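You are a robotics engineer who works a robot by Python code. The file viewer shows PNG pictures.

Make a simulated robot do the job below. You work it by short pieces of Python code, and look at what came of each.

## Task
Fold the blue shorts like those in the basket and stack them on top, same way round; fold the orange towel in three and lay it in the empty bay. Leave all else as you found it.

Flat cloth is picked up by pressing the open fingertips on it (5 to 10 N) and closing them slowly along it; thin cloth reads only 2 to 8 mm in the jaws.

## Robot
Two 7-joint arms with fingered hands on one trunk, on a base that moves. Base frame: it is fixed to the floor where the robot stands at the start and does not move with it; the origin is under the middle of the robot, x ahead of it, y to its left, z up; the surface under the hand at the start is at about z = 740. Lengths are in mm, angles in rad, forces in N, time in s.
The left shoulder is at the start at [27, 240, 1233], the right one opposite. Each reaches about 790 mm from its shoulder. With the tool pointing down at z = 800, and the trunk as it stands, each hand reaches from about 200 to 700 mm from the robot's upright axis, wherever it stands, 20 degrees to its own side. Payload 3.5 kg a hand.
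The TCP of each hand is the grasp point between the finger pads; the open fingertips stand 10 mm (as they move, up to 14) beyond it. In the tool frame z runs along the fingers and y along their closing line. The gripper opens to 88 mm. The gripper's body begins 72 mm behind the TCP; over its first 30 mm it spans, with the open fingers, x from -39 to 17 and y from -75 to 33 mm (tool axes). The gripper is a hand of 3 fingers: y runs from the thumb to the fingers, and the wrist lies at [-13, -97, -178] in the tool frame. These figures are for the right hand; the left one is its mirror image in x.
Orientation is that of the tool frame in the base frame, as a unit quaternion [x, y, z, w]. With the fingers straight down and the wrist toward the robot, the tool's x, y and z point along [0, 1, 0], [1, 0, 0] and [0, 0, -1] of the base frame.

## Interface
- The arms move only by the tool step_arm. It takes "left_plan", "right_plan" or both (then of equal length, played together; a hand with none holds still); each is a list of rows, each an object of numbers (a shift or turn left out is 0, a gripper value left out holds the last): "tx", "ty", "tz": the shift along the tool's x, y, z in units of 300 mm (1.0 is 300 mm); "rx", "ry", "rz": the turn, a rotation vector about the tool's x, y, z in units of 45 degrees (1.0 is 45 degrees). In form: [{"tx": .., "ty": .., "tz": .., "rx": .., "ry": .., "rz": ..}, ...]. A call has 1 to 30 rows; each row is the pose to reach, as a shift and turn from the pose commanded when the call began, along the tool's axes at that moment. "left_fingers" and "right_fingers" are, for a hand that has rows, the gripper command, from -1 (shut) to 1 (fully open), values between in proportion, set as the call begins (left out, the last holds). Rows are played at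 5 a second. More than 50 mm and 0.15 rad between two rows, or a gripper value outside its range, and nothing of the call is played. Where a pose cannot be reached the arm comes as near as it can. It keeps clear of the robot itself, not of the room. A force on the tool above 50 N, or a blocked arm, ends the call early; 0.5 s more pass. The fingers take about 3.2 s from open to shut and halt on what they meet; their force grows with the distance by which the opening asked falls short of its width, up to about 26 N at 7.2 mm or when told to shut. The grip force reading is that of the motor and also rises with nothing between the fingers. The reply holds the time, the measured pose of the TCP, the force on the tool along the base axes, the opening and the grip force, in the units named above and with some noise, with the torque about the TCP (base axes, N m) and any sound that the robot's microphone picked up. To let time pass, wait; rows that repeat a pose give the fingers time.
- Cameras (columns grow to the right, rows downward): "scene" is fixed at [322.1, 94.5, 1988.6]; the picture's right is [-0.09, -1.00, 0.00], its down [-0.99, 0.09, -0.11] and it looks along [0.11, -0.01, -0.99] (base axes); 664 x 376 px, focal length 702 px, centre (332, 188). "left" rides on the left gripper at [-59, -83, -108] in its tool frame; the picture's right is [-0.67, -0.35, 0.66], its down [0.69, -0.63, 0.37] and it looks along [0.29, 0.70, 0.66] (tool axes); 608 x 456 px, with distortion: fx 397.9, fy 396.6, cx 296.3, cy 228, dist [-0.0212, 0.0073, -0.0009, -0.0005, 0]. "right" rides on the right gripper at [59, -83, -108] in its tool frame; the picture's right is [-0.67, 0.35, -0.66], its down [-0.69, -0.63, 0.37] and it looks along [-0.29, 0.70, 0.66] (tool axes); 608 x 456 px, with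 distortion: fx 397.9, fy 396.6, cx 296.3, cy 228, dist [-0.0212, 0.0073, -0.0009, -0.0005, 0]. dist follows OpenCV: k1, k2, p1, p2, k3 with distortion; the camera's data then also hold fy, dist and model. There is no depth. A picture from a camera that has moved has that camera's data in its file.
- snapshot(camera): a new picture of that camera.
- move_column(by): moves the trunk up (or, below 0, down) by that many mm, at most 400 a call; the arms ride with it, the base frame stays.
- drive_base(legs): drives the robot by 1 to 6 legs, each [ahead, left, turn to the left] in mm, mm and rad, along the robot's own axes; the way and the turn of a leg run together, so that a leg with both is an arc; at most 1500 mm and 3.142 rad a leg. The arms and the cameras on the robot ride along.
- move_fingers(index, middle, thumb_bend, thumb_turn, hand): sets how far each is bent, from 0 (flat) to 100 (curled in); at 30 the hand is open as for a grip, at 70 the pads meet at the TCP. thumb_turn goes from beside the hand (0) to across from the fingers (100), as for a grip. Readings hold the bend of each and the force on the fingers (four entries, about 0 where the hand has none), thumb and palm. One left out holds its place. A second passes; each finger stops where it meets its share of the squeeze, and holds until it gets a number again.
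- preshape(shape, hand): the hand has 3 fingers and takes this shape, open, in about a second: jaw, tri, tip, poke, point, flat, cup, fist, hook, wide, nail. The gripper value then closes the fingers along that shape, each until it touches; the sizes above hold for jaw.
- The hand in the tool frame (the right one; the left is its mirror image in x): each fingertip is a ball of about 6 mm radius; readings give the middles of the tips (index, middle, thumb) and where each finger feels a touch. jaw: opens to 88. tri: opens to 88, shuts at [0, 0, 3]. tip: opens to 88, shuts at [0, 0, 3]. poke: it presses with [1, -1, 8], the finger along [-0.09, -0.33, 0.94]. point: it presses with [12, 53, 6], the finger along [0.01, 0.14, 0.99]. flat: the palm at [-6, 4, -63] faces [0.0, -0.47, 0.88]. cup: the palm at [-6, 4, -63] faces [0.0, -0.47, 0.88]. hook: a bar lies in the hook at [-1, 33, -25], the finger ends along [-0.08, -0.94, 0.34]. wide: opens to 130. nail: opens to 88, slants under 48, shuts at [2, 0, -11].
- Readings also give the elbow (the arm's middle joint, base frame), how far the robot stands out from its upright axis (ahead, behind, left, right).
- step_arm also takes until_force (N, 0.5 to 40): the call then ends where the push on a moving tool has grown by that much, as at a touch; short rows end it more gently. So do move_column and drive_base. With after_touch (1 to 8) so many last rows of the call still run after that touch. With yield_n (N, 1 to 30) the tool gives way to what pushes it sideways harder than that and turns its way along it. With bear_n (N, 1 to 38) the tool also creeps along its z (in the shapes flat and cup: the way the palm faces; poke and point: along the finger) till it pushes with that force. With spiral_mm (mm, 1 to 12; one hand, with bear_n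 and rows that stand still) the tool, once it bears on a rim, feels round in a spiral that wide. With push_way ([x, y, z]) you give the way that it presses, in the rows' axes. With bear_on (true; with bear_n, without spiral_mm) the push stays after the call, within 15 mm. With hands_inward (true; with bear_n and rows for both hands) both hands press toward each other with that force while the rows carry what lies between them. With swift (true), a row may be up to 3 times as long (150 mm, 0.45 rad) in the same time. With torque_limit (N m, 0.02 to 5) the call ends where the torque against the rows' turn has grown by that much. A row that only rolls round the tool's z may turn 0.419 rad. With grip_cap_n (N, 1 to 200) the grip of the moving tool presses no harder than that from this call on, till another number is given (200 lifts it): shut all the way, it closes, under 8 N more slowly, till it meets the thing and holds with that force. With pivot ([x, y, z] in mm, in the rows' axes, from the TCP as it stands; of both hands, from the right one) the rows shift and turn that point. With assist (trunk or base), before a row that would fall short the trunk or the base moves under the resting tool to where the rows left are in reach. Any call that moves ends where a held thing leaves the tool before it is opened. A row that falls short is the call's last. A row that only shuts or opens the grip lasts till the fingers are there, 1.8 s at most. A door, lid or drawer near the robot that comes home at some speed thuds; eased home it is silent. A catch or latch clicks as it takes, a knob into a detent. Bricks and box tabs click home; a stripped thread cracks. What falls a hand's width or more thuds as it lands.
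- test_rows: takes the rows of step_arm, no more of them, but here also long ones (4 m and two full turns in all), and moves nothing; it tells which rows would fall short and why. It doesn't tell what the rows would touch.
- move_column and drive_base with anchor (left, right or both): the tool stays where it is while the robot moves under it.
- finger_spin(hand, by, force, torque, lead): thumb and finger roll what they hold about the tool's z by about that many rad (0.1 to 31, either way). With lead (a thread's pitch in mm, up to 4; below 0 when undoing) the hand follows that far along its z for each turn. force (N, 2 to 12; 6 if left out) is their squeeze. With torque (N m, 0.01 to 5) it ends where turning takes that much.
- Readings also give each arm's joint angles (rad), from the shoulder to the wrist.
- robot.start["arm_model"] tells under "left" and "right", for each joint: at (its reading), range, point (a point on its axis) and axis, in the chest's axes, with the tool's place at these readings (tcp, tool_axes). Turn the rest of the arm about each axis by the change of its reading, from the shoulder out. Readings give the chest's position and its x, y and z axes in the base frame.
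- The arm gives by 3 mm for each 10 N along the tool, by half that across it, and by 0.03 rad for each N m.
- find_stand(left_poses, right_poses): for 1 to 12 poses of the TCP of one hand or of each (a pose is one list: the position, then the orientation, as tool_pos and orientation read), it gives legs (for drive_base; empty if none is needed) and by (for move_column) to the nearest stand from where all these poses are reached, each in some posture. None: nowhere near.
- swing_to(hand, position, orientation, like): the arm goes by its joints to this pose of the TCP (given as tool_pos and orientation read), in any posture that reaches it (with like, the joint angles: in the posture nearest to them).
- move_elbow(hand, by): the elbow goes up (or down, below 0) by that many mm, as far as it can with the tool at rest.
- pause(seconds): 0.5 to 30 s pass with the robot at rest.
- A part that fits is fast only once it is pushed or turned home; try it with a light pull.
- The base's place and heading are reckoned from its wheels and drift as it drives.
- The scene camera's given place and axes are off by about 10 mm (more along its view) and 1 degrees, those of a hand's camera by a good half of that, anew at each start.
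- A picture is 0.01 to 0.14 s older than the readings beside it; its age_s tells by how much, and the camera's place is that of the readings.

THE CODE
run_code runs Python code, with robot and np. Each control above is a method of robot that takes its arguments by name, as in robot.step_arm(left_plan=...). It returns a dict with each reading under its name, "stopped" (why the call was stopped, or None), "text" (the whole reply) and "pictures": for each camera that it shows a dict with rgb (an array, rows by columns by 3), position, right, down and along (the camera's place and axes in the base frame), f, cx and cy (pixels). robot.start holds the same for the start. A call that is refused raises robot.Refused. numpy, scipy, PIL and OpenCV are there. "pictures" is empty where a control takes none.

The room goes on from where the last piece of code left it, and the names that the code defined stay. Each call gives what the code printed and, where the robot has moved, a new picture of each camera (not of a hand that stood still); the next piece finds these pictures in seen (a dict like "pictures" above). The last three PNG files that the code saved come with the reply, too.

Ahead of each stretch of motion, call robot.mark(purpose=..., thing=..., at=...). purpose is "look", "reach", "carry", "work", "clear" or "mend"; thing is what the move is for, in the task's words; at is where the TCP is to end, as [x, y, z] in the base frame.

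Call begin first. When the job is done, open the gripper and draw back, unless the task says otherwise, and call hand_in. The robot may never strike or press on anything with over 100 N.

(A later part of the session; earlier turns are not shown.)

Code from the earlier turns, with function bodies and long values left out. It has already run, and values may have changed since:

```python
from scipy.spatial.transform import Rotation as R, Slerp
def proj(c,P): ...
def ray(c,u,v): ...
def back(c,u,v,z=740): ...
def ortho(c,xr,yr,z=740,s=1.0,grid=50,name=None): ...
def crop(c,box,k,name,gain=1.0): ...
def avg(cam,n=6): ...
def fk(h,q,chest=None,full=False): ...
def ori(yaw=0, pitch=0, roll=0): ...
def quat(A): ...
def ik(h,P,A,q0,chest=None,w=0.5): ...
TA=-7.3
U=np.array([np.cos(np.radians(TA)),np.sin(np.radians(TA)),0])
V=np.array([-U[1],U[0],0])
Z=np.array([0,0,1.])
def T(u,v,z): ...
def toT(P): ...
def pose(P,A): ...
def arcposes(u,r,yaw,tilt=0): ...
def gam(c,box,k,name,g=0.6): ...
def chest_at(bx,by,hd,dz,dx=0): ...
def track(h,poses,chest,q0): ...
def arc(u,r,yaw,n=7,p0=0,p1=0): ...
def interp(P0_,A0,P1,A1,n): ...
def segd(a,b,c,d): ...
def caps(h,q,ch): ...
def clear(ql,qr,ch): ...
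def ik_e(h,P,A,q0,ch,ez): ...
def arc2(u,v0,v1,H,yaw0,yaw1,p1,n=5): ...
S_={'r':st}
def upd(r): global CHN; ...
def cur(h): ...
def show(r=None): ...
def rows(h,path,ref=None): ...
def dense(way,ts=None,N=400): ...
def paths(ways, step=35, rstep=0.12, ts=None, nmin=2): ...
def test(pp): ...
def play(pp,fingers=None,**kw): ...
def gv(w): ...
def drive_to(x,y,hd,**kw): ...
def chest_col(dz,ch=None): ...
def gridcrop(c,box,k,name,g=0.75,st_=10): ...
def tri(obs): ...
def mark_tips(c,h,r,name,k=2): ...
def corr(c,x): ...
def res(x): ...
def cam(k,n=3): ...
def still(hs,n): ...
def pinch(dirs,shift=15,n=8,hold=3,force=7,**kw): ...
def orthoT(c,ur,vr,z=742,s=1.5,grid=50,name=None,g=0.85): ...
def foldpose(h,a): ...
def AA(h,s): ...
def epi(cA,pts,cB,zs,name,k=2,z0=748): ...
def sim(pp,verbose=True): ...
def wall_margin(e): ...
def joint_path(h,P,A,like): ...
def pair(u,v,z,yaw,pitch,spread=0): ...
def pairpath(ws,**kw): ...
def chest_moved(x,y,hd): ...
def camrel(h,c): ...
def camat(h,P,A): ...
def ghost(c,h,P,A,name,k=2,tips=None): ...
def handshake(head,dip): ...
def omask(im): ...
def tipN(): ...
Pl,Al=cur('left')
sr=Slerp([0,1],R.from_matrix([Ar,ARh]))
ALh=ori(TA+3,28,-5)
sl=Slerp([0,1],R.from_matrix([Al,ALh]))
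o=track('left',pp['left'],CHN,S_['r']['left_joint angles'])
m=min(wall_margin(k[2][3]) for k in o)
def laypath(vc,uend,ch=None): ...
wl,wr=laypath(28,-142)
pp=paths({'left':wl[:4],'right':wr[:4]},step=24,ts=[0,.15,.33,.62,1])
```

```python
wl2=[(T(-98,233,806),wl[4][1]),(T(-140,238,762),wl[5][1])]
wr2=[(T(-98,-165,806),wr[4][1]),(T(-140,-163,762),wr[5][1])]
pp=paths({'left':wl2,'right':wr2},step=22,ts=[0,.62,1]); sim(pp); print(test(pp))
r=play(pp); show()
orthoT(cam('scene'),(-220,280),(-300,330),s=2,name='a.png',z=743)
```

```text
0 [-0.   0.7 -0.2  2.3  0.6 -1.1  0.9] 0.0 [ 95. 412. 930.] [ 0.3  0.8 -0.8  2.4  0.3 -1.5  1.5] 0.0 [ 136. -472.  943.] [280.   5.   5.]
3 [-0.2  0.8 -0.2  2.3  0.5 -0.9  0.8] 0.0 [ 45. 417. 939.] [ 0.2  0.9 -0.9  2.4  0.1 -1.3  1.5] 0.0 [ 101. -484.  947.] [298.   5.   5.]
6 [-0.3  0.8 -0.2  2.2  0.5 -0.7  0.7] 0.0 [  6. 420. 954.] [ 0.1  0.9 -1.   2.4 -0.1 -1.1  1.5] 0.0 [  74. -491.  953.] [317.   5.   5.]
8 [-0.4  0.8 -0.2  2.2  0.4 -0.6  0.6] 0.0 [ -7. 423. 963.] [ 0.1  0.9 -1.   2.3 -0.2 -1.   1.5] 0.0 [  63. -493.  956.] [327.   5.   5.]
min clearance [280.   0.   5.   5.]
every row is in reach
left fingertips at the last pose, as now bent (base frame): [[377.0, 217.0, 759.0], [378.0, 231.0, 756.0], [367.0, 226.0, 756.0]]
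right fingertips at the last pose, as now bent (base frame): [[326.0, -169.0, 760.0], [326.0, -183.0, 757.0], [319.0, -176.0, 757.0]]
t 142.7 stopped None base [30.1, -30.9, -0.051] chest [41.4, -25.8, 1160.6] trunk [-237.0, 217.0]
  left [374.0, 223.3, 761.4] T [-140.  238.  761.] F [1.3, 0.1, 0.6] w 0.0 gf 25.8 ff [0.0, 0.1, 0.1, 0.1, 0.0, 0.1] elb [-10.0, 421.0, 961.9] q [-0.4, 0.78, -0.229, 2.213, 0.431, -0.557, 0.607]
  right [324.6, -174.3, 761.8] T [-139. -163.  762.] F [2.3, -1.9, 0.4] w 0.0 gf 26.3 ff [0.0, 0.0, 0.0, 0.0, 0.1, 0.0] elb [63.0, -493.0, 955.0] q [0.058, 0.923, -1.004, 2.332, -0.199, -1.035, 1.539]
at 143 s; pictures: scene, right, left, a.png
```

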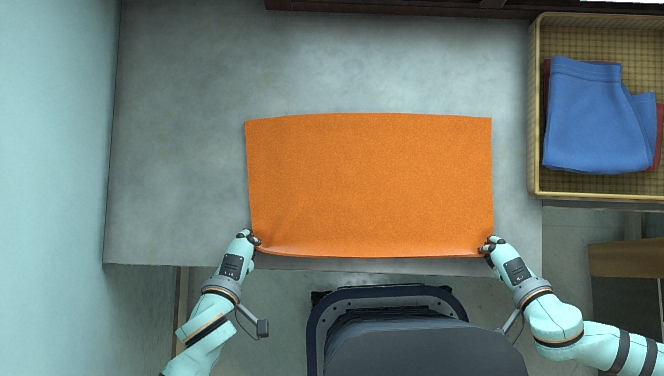

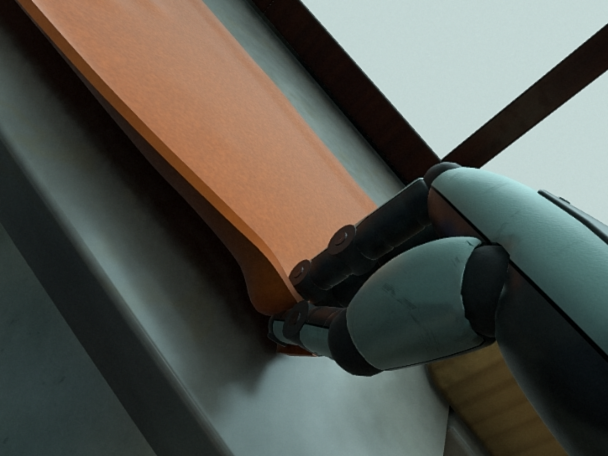

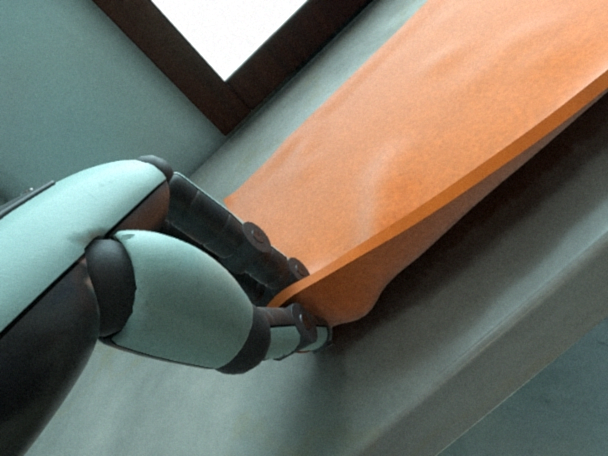

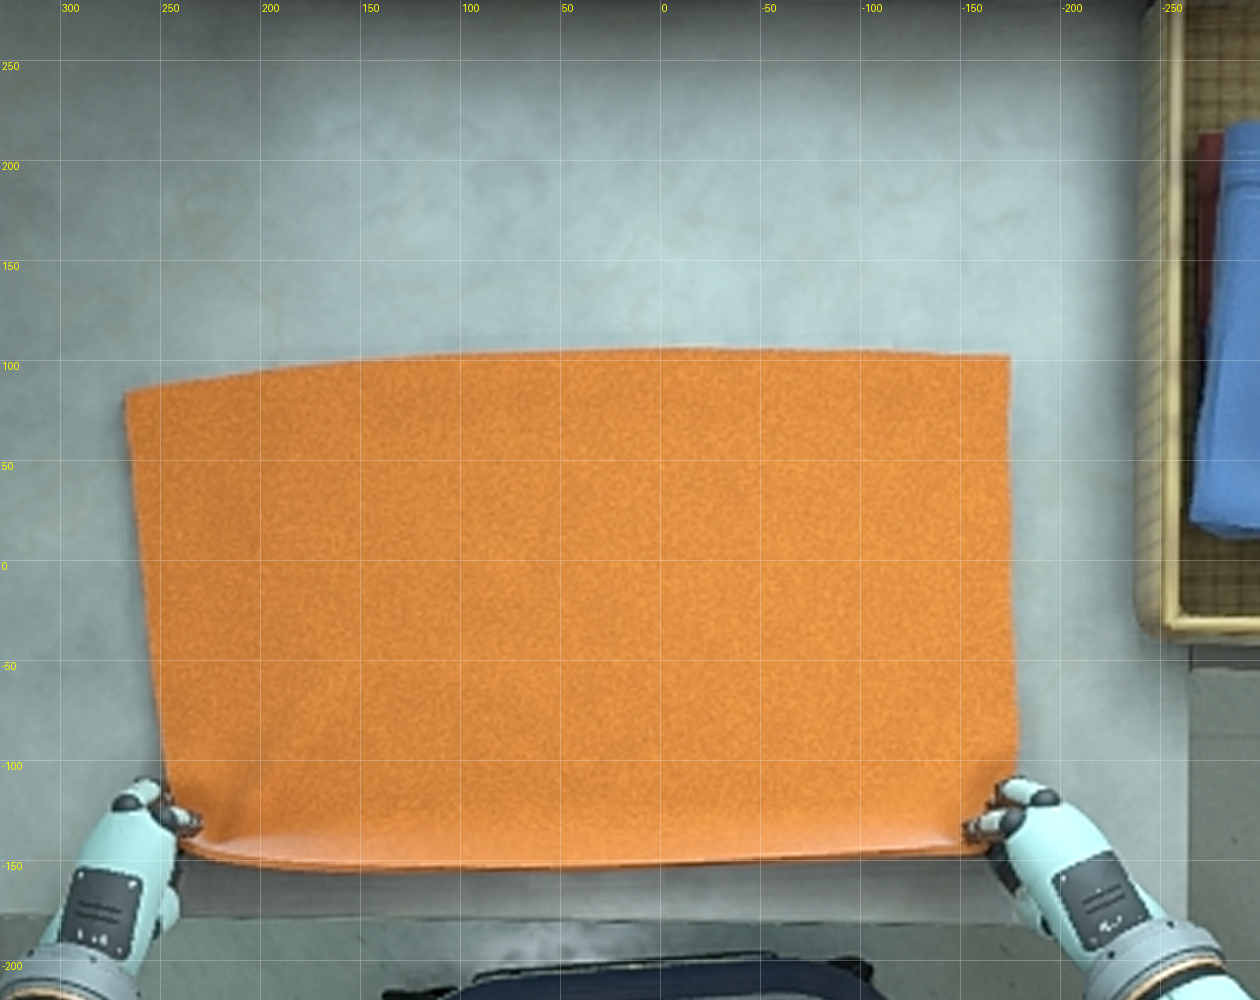

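```python
Pl,Al=cur('left');Pr,Ar=cur('right')
d=[(0,0),(0,0),(0,1),(1,2),(4,4),(10,8),(16,16),(20,30),(20,48),(18,60)]
pp={'left':[(Pl+V*a+Z*b-U*min(a,6),Al) for a,b in d],'right':[(Pr-V*a+Z*b-U*min(a,3),Ar) for a,b in d]}
sim(pp); print(test(pp))
robot.mark(purpose='clear',thing='orange towel',at=pp['left'][-1][0].tolist())
r=play(pp,fingers={'left':gv(38),'right':gv(38)}); show()
orthoT(cam('scene'),(-220,280),(-300,330),s=2,name='a.png',z=743)
```

```text
0 [-0.4  0.8 -0.2  2.2  0.4 -0.6  0.6] 0.0 [ -9. 421. 961.] [ 0.1  0.9 -1.   2.3 -0.2 -1.   1.5] 0.0 [  63. -492.  954.] [325.   5.   5.]
3 [-0.4  0.8 -0.2  2.2  0.4 -0.6  0.6] 0.0 [-10. 423. 963.] [ 0.1  0.9 -1.   2.3 -0.2 -1.   1.5] 0.0 [  63. -494.  956.] [327.   5.   5.]
6 [-0.4  0.9 -0.2  2.2  0.5 -0.5  0.6] 0.0 [-12. 437. 981.] [ 0.   1.  -1.   2.4 -0.2 -1.   1.6] 0.0 [  59. -508.  973.] [357.   5.   5.]
9 [-0.5  0.9 -0.1  2.4  0.6 -0.6  0.7] 0.0 [ -10.  453. 1001.] [-0.6 -0.4 -0.1  2.5  0.8 -1.3 -0.4] 4.9 [ -73. -142.  918.] [325.   0.   0.]
min clearance [325.   0.   5.   5.]
every row is in reach
left fingertips at the last pose, as now bent (base frame): [[373.0, 236.0, 819.0], [374.0, 250.0, 816.0], [364.0, 245.0, 815.0]]
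right fingertips at the last pose, as now bent (base frame): [[320.0, -187.0, 819.0], [321.0, -201.0, 817.0], [313.0, -194.0, 817.0]]
t 147.3 stopped None base [30.1, -30.9, -0.051] chest [40.9, -24.9, 1160.4] trunk [-237.0, 217.0]
  left [371.0, 242.4, 821.3] T [-146.  256.  821.] F [0.2, -0.7, -0.2] w 38.4 gf 0.2 ff [0.1, 0.1, 0.1, 0.0, 0.0, 0.0] elb [-10.0, 452.0, 1002.0] q [-0.466, 0.927, -0.086, 2.377, 0.564, -0.644, 0.707]
  right [319.3, -192.0, 821.2] T [-142. -181.  821.] F [0.5, -1.2, 0.6] w 38.9 gf 0.0 ff [0.1, 0.0, 0.0, 0.0, 0.1, 0.0] elb [-92.0, -310.0, 902.0] q [-0.487, 0.215, -0.276, 2.513, 0.534, -1.077, 0.202]
at 147 s; pictures: scene, right, left, a.png
```

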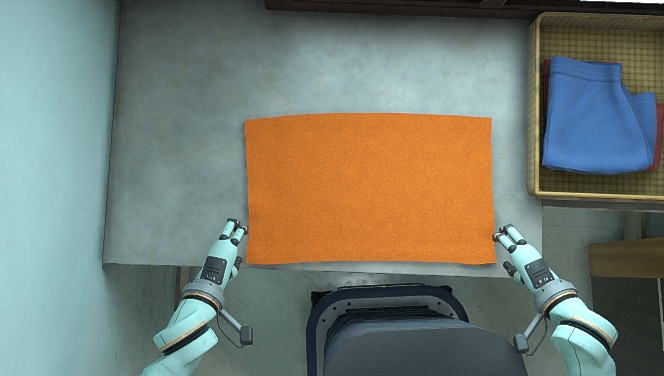

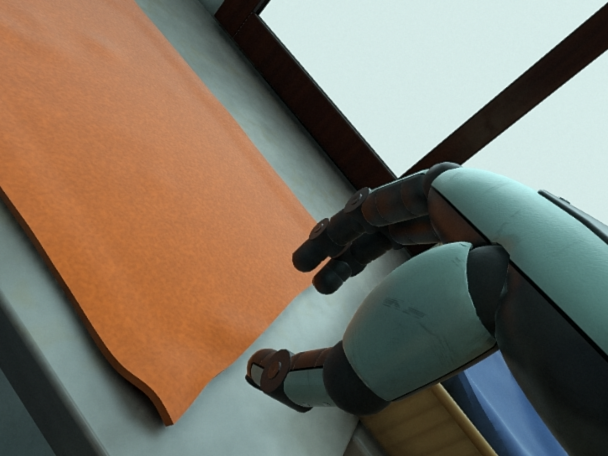

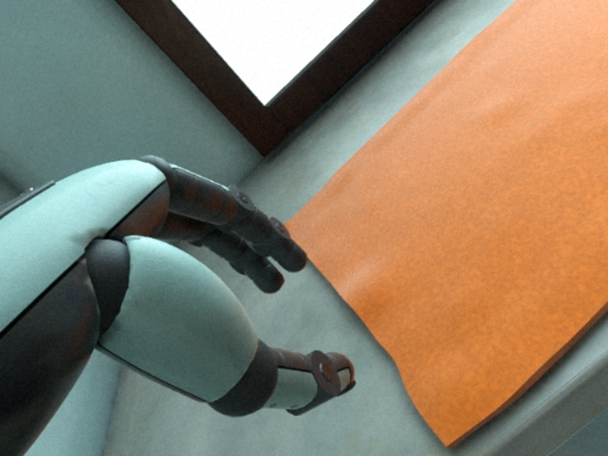

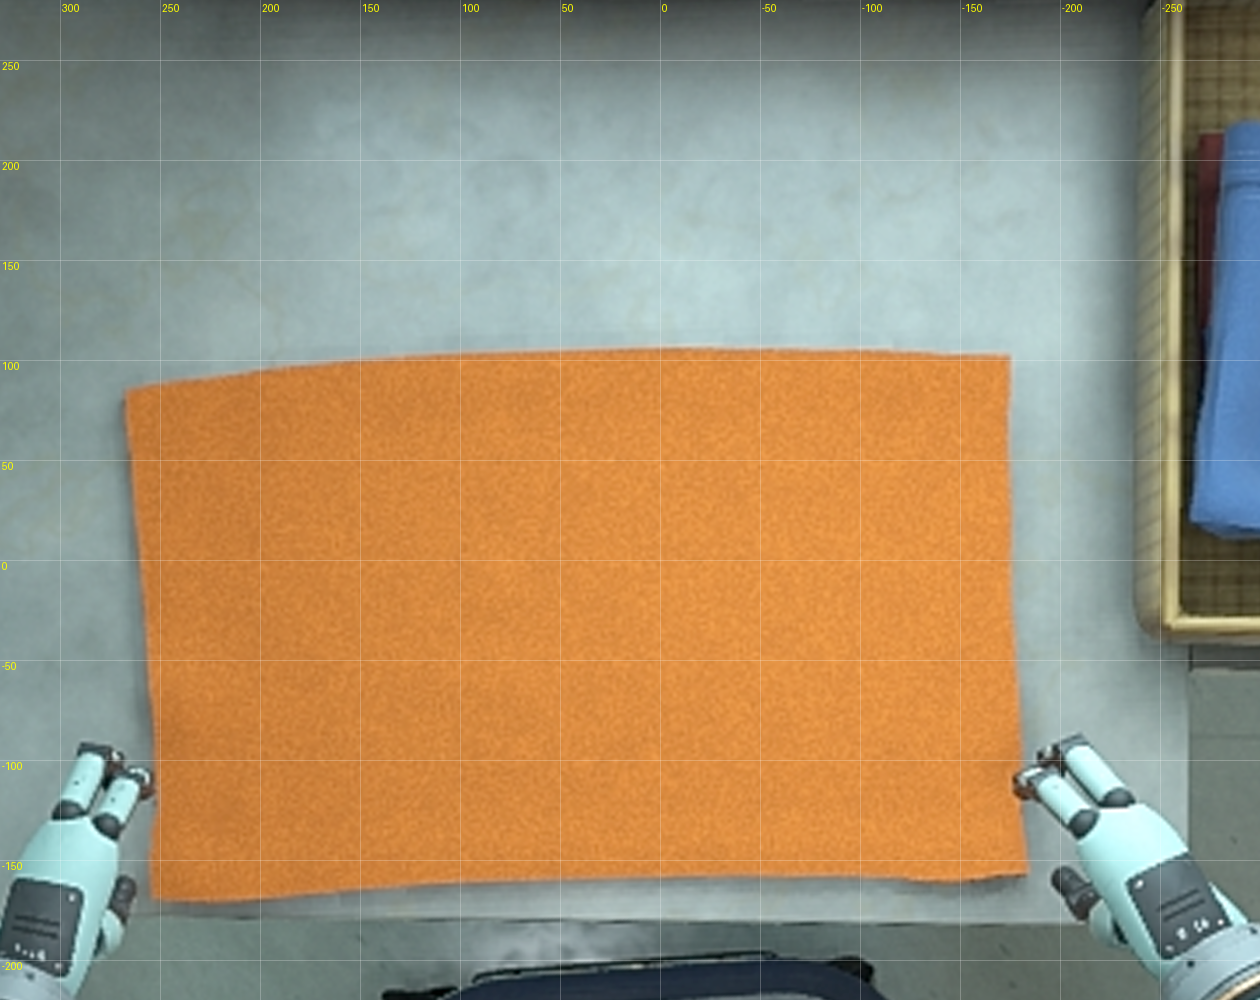

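```python
def simw(pp):
    ql=S_['r']['left_joint angles'];qr=S_['r']['right_joint angles']; n=len(next(iter(pp.values()))); wm=[];dm=[];cl=[];er=[]
    for i in range(n):
        e1=e2=0
        if 'left' in pp: ql,e1=ik('left',*pp['left'][i],ql,CHN)
        if 'right' in pp: qr,e2=ik('right',*pp['right'][i],qr,CHN)
        el=fk('left',ql,CHN,True)[2]; eR=fk('right',qr,CHN,True)[2]
        wm.append(min(wall_margin(el[3]),wall_margin(el[5]))); dm.append(eR[3][1]+562); cl.append(clear(ql,qr,CHN)[0]); er.append(max(e1,e2))
    print('rows',n,'wall',np.round([wm[0],min(wm),wm[-1]]),'door',np.round([dm[0],min(dm),dm[-1]]),'arms',round(min(cl)),'ikerr',round(max(er),1),'\n  end',np.round(ql,1),el[3].round(),np.round(qr,1),eR[3].round())
    return min(wm),min(dm),min(cl),max(er)
ALf=ori(TA-72); ARf=ori(TA+72)
PLs=T(68,-151,753); PRs=T(-122,-158,753)
pp=paths({'left':[(T(-20,90,850),ori(TA-28,10,-4)),(PLs+Z*45+V*10,ALf)],'right':[(T(-118,-170,820),ori(TA+45,8,3)),(PRs+Z*45,ARf)]},step=40,rstep=0.13,ts=[0,.45,1])
simw(pp); print(test(pp))
```

```text
rows 13 wall [ 25.  23. 291.] door [418. 302. 302.] arms 84 ikerr 3.0 
  end [ 1.1  0.1 -0.8  1.   1.3 -1.2 -0.2] [349. 143. 991.] [-0.  -0.  -0.1  2.3  1.3 -2.2 -0.1] [  51. -260.  855.]
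every row is in reach
left fingertips at the last pose, as now bent (base frame): [[531.0, -205.0, 795.0], [545.0, -202.0, 795.0], [527.0, -154.0, 795.0]]
right fingertips at the last pose, as now bent (base frame): [[348.0, -147.0, 795.0], [360.0, -153.0, 795.0], [331.0, -196.0, 796.0]]
at 147 s; pictures: scene
```

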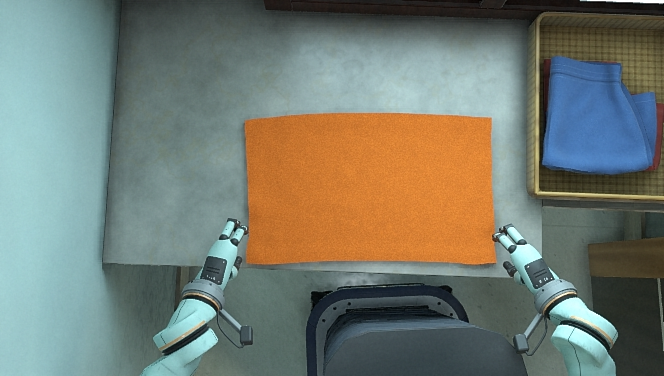

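```python
q1=joint_path('left',PLs+Z*55+V*10,ALf,[0.95,0.0,-0.5,1.05,1.1,-1.4,-0.2])
```

```text
q1 [ 0.97 -0.08 -0.51  1.03  1.15 -1.4  -0.22] err 0.00015934524246205846
0.0 [-147.  256.  823.] [ 0.27 -0.21 -0.94] elbow [ -11.  453. 1001.] wall 30 [362.   5.   5.]
0.12 [-103.  264.  789.] [ 0.25 -0.17 -0.95] elbow [ 23. 429. 955.] wall 50 [364.   0.   0.]
0.25 [-59. 249. 760.] [ 0.21 -0.16 -0.96] elbow [ 66. 399. 919.] wall 74 [351.   5.   4.]
0.38 [-15. 211. 740.] [ 0.15 -0.17 -0.97] elbow [116. 362. 894.] wall 104 [322.   5.   4.]
0.5 [ 26. 154. 731.] [ 0.09 -0.18 -0.98] elbow [169. 320. 883.] wall 139 [284.   5.   4.]
0.62 [ 58.  83. 737.] [ 0.03 -0.18 -0.98] elbow [220. 273. 886.] wall 179 [242.   5.   4.]
0.75 [ 76.   6. 754.] [-0.01 -0.14 -0.99] elbow [265. 223. 903.] wall 223 [200.   5.   4.]
0.88 [ 80. -71. 779.] [-0.03 -0.08 -1.  ] elbow [300. 171. 932.] wall 271 [163.   5.   4.]
1.0 [  68. -141.  808.] [ 0.  0. -1.] elbow [322. 119. 968.] wall 319 [135.   5.   4.]
at 147 s; pictures: none, as the robot has not moved
```

```python
robot.mark(purpose='reach',thing='orange towel',at=PLs.tolist())
r=upd(robot.move_elbow(hand='left',by=-85)); show()
pp=paths({'left':[(T(-20,90,850),ori(TA-28,10,-4)),(PLs+Z*40+V*5,ALf)],'right':[(T(-118,-170,815),ori(TA+45,8,3)),(PRs+Z*40,ARf)]},step=40,rstep=0.13,ts=[0,.45,1])
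m=simw(pp); t=test(pp); print(t)
if m[0]>55 and 'every row' in t:
    r=play(pp); show()
    def under(h,P,A,name,k=2,z=743):
        c=cam(h); ghost(c,h,np.array([P[0],P[1],z+3.]),A,name,k)
    under('left',PLs,ALf,'a.png'); under('right',PRs,ARf,'b.png')
```

```text
t 148.6 stopped None base [30.1, -30.9, -0.051] chest [40.6, -25.6, 1161.1] trunk [-237.0, 217.0]
  left [371.0, 242.2, 821.6] T [-146.  256.  822.] F [0.4, -0.9, 0.0] w 38.4 gf 0.1 ff [0.1, 0.1, 0.0, 0.1, 0.0, 0.0] elb [-45.0, 342.0, 919.0] q [-0.45, 0.428, 0.147, 2.375, 1.018, -0.997, 0.12]
  right [319.3, -192.5, 821.1] T [-142. -181.  821.] F [0.5, -0.6, -1.1] w 38.9 gf 0.1 ff [0.0, 0.0, 0.0, 0.0, 0.0, 0.1] elb [-92.0, -310.0, 902.0] q [-0.487, 0.216, -0.278, 2.51, 0.534, -1.073, 0.202]
rows 13 wall [143. 140. 326.] door [418. 302. 302.] arms 80 ikerr 2.2 
  end [ 1.  -0.1 -0.5  1.   1.1 -1.3 -0.3] [319. 113. 970.] [-0.  -0.  -0.1  2.2  1.3 -2.2 -0.2] [  49. -260.  856.]
every row is in reach
left fingertips at the last pose, as now bent (base frame): [[530.0, -210.0, 790.0], [544.0, -207.0, 790.0], [525.0, -159.0, 790.0]]
right fingertips at the last pose, as now bent (base frame): [[348.0, -147.0, 790.0], [360.0, -153.0, 790.0], [331.0, -195.0, 791.0]]
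t 152.3 stopped None base [30.1, -30.9, -0.051] chest [43.4, -27.4, 1160.9] trunk [-237.0, 217.0]
  left [531.1, -184.3, 792.5] T [  67. -146.  792.] F [0.5, -1.2, 0.0] w 38.2 gf 0.0 ff [0.1, 0.0, 0.0, 0.0, 0.0, 0.0] elb [343.0, 138.0, 984.0] q [1.045, 0.03, -0.78, 1.005, 1.307, -1.206, -0.185]
  right [341.2, -171.8, 792.9] T [-122. -158.  793.] F [-0.1, -0.3, 0.7] w 38.9 gf 0.1 ff [0.0, 0.1, 0.1, 0.0, 0.0, 0.1] elb [83.0, -428.0, 900.0] q [0.091, 0.599, -0.405, 2.264, 1.299, -1.564, 0.019]
at 152 s; pictures: scene, right, left, a.png, b.png
```

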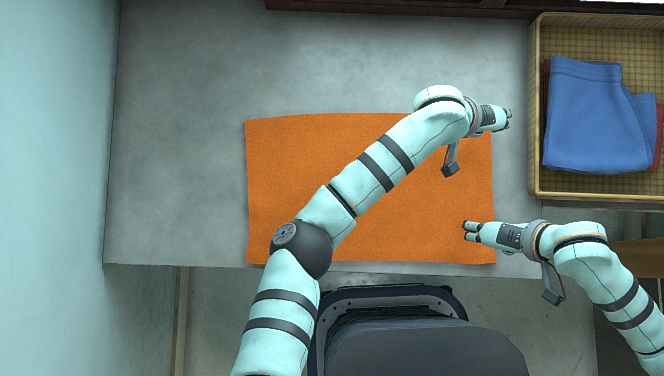

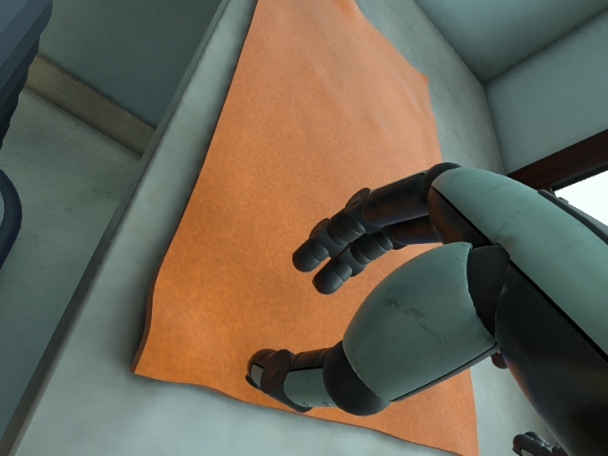

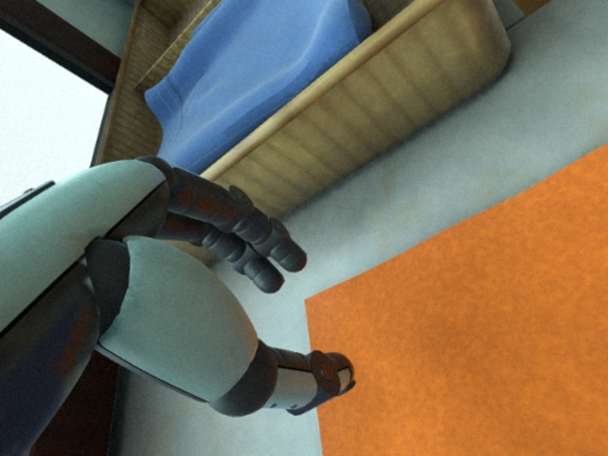

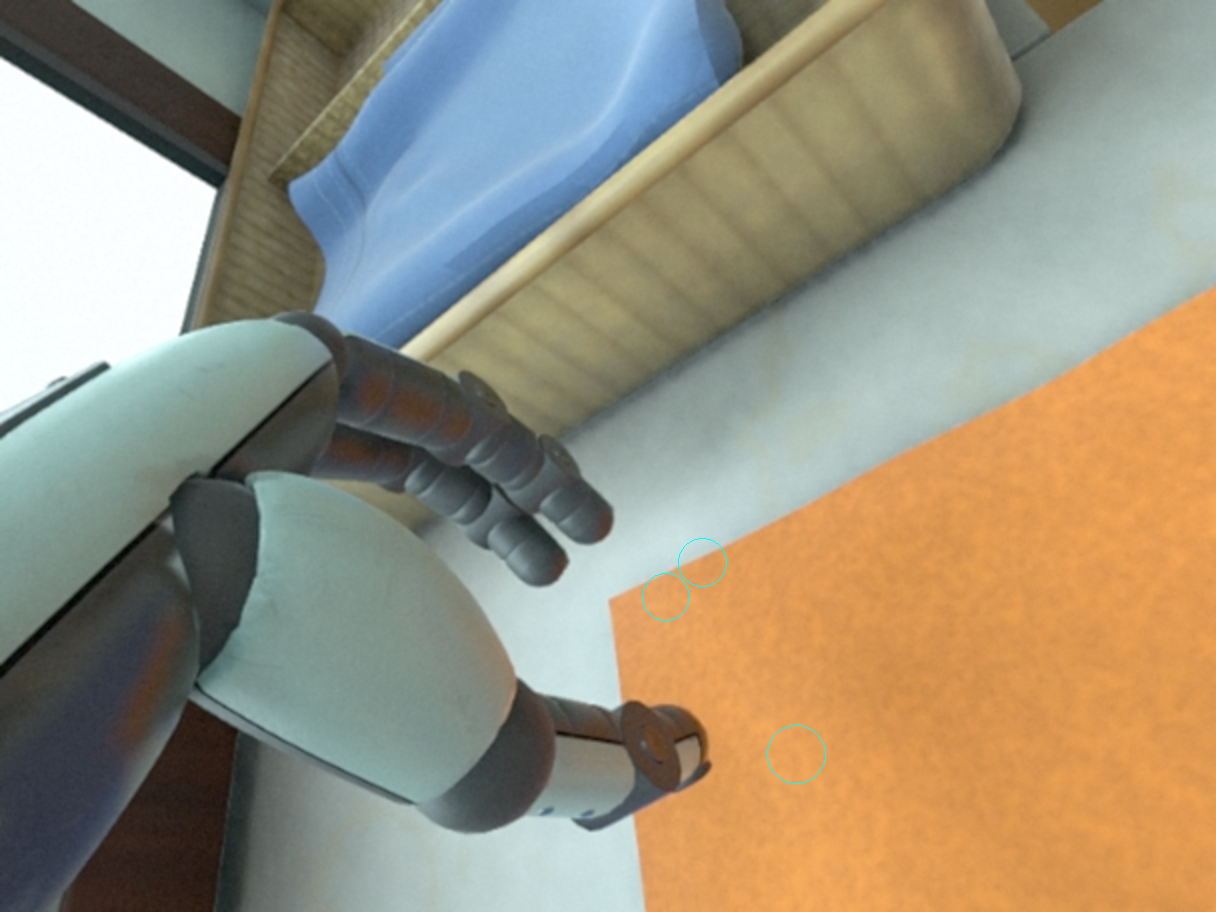

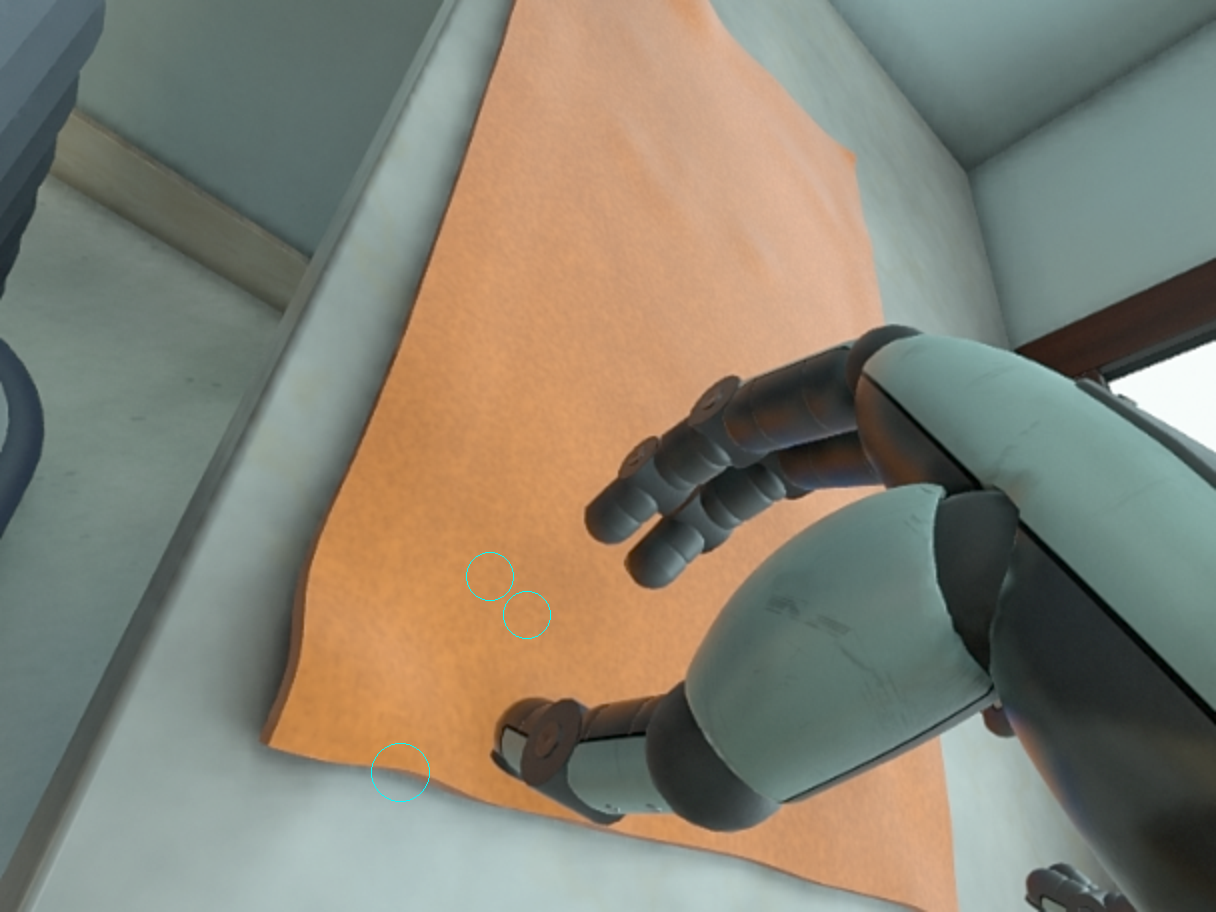

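```python
PLs=T(66,-153,752.5); PRs=T(-122,-158,752.5)
r=play(paths({'left':[(PLs,ALf)],'right':[(PRs,ARf)]},step=18))
r=play(still(('left','right'),4),bear_n=7); show()
robot.mark(purpose='work',thing='orange towel',at=(PLs+V*12).tolist())
r=pinch({'left':-1,'right':1},shift=12,n=7,hold=3); show()
orthoT(cam('scene'),(-220,180),(-300,330),s=2,name='a.png',z=743)
```

```text
t 154.9 stopped None base [30.1, -30.9, -0.051] chest [42.4, -27.0, 1160.7] trunk [-237.0, 217.0]
  left [528.3, -190.8, 752.7] T [  65. -153.  753.] F [0.2, -2.0, 6.7] w 37.1 gf 0.1 ff [0.0, 0.0, 0.1, 0.0, 0.0, 0.0] elb [336.0, 122.0, 982.0] q [1.047, -0.024, -0.824, 0.841, 1.312, -1.059, -0.323]
  right [341.7, -171.3, 752.7] T [-122. -158.  753.] F [0.8, -1.1, 7.4] w 35.3 gf 0.2 ff [0.0, 0.0, 0.0, 0.0, 0.0, 0.0] elb [68.0, -413.0, 891.0] q [0.045, 0.543, -0.422, 2.154, 1.218, -1.473, -0.126]
t 157.3 stopped None base [30.1, -30.9, -0.051] chest [42.0, -26.7, 1160.6] trunk [-237.0, 217.0]
  left [525.7, -178.9, 752.9] T [  61. -142.  753.] F [0.5, 0.1, 6.4] w 0.0 gf 26.1 ff [0.1, 0.1, 0.0, 0.0, 0.0, 0.0] elb [336.0, 136.0, 976.0] q [1.016, 0.016, -0.829, 0.916, 1.307, -1.086, -0.291]
  right [347.0, -160.4, 753.1] T [-118. -146.  753.] F [1.2, -0.9, 6.8] w 0.0 gf 25.8 ff [0.1, 0.1, 0.0, 0.0, 0.1, 0.1] elb [77.0, -406.0, 888.0] q [0.073, 0.518, -0.447, 2.138, 1.196, -1.485, -0.099]
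at 157 s; pictures: scene, right, left, a.png
```

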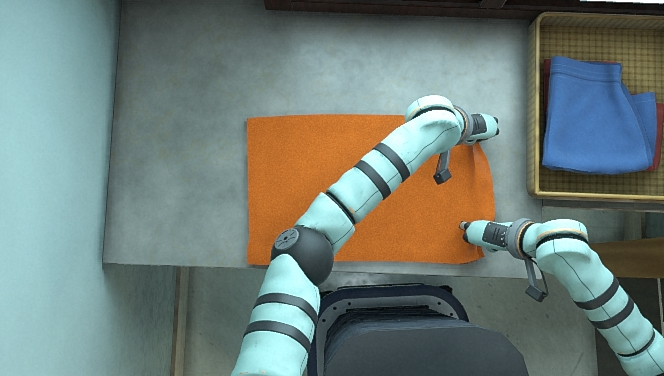

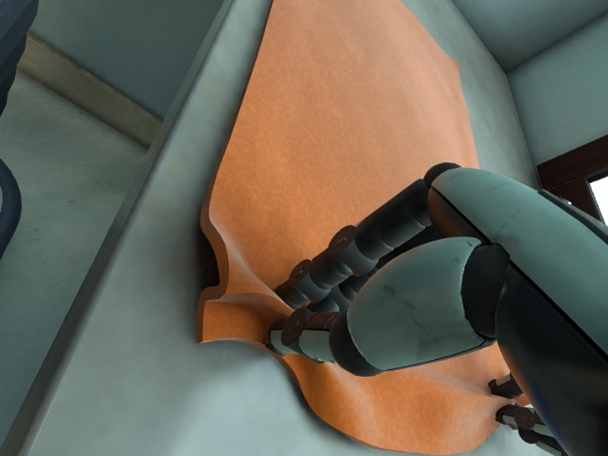

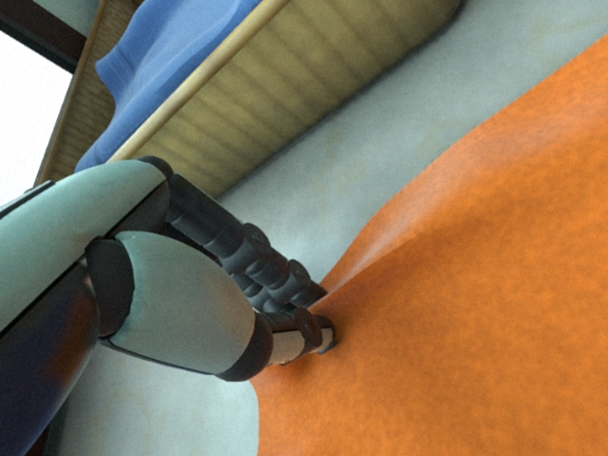

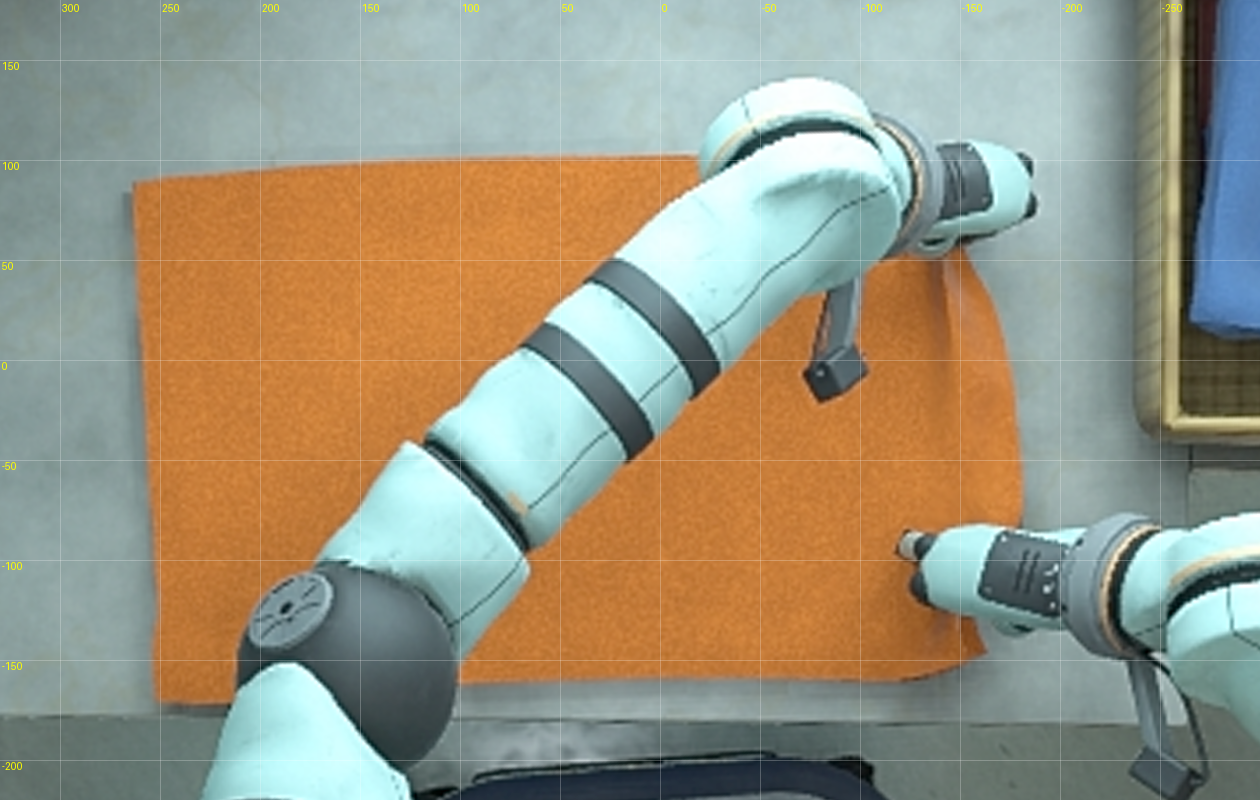

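```python
def arcp(u,v0,v1,H,z1,yaw0,yaw1,p1,a,u1=None):
    s=a/180; c=np.cos(np.radians(a)); sn=np.sin(np.radians(a)); u1=u if u1 is None else u1
    return T(u+(u1-u)*s,(v0+v1)/2+(v0-v1)/2*c,753+H*sn+(z1-753)*s),ori(TA+yaw0+(yaw1-yaw0)*s,p1*s)
aa=[5,14,25,37,49,61,73,85,97,109,121,133,145,157,168,176,180]
pp={'left':[arcp(61,-142,22,76,772,-72,-88,40,a,63) for a in aa],'right':[arcp(-118,-146,18,76,772,72,92,-14,a,-120) for a in aa]}
m=simw(pp); t=test(pp); print(t)
```

```text
rows 17 wall [297. 181. 209.] door [153. 148. 270.] arms 68 ikerr 0.0 
  end [ 0.8  0.2 -0.3  0.7  2.3 -1.6 -1.3] [314. 231. 942.] [ 0.6  0.2 -0.9  1.8  1.2 -1.8  0.2] [ 236. -292.  901.]
every row is in reach
left fingertips at the last pose, as now bent (base frame): [[542.0, -20.0, 769.0], [555.0, -22.0, 769.0], [547.0, -11.0, 762.0]]
right fingertips at the last pose, as now bent (base frame): [[362.0, 5.0, 764.0], [378.0, 4.0, 764.0], [367.0, -8.0, 767.0]]
at 157 s; pictures: scene
```

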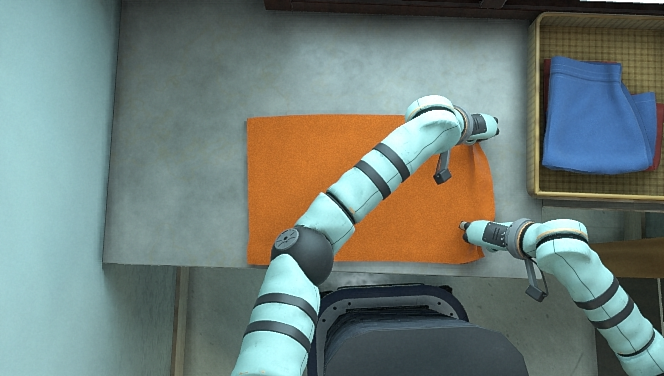

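```python
robot.mark(purpose='work',thing='orange towel',at=pp['left'][-1][0].tolist())
r=play(pp); show()
orthoT(cam('scene'),(-220,180),(-300,330),s=2,name='a.png',z=748)
```

```text
t 161.1 stopped None base [30.1, -30.9, -0.051] chest [44.1, -25.5, 1160.4] trunk [-237.0, 217.0]
  left [547.6, -15.3, 770.8] T [ 62.  23. 771.] F [-1.8, -0.6, 0.5] w 0.0 gf 26.1 ff [0.0, 0.1, 0.1, 0.0, 0.0, 0.1] elb [311.0, 238.0, 939.0] q [0.771, 0.264, -0.337, 0.787, 2.321, -1.576, -1.292]
  right [367.3, 3.3, 769.3] T [-119.   19.  769.] F [1.7, -0.4, 4.1] w 0.0 gf 26.3 ff [0.0, 0.0, 0.1, 0.1, 0.0, 0.1] elb [246.0, -298.0, 907.0] q [0.658, 0.222, -0.916, 1.789, 1.26, -1.801, 0.26]
at 161 s; pictures: scene, right, left, a.png
```

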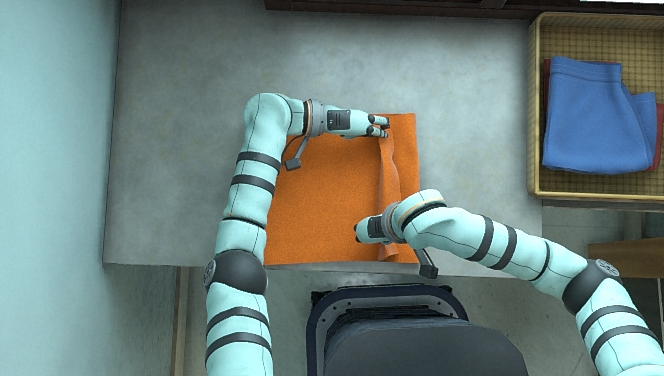

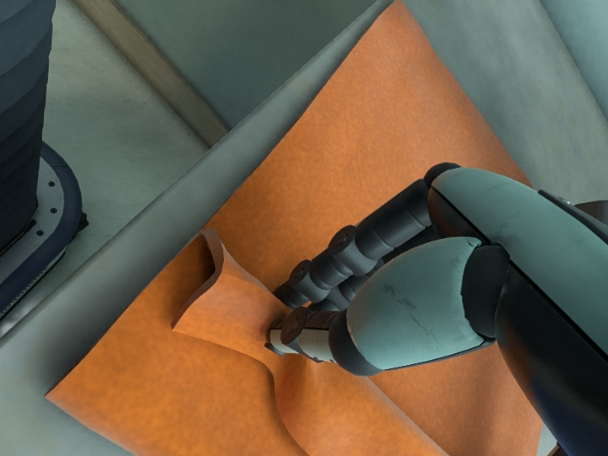

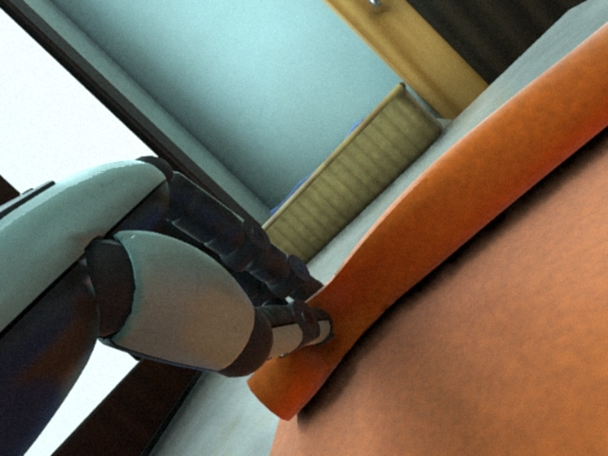

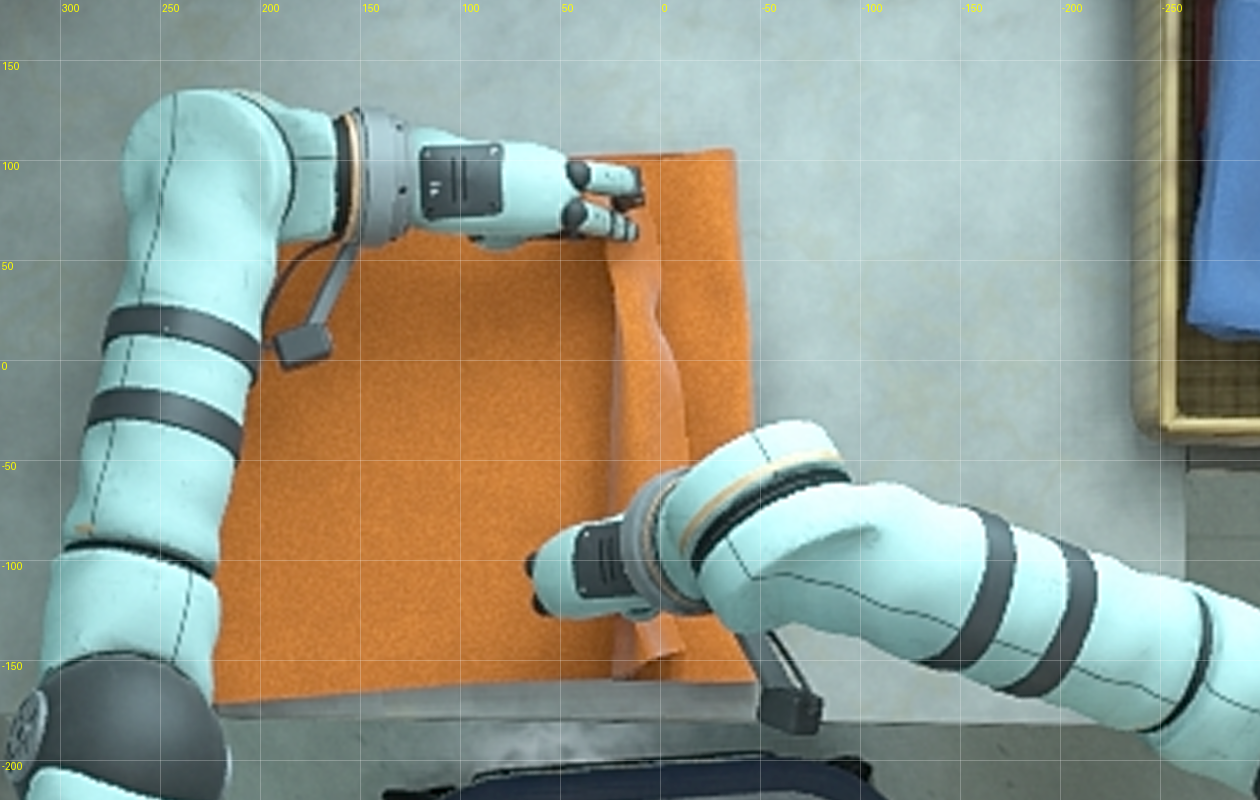

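```python
ws=[(4,5,0),(8,8,0),(9,9,0.05)]
pp={'left':[(T(62,23+a*.7,771+b),ori(TA-88,40)) for a,b,s in ws],'right':[(T(-119,19+a*1.3,770+b),ori(TA+92,-14)) for a,b,s in ws]}
r=play(pp)
n=9; ss=[(1-np.cos(np.pi*(i+1)/n))/2 for i in range(n)]
pp={'left':[(T(62,29+16*s,780-4*s),ori(TA-88+4*s,40*(1-s))) for s in ss],'right':[(T(-119,31+14*s,779-3*s),ori(TA+92-8*s,-14*(1-s))) for s in ss]}
m=simw(pp); print(test(pp))
robot.mark(purpose='clear',thing='orange towel',at=pp['left'][-1][0].tolist())
r=play(pp,fingers={'left':gv(60),'right':gv(60)}); show()
orthoT(cam('scene'),(-220,180),(-300,330),s=2,name='a.png',z=748)
```

```text
rows 9 wall [194. 163. 165.] door [265. 249. 249.] arms 83 ikerr 0.0 
  end [ 0.9  0.4 -0.7  1.2  1.7 -1.4 -0.6] [334. 273. 968.] [ 0.6  0.3 -0.9  1.9  1.1 -1.5  0.2] [ 223. -313.  895.]
every row is in reach
left fingertips at the last pose, as now bent (base frame): [[544.0, 1.0, 772.0], [559.0, 2.0, 773.0], [549.0, 12.0, 773.0]]
right fingertips at the last pose, as now bent (base frame): [[366.0, 31.0, 773.0], [381.0, 28.0, 772.0], [369.0, 18.0, 772.0]]
t 164.7 stopped None base [30.1, -30.9, -0.051] chest [44.1, -25.7, 1160.7] trunk [-237.0, 217.0]
  left [549.2, 5.3, 776.2] T [ 61.  44. 776.] F [0.9, -0.4, 0.8] w 58.2 gf 0.0 ff [0.1, 0.0, 0.1, 0.0, 0.0, 0.1] elb [332.0, 277.0, 970.0] q [0.862, 0.452, -0.698, 1.265, 1.71, -1.398, -0.571]
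  right [369.8, 28.6, 775.8] T [-120.   44.  776.] F [1.3, -0.7, -0.1] w 59.4 gf 0.0 ff [0.1, 0.1, 0.0, 0.1, 0.0, 0.1] elb [222.0, -315.0, 895.9] q [0.567, 0.264, -0.901, 1.859, 1.087, -1.47, 0.204]
at 165 s; pictures: scene, right, left, a.png
```

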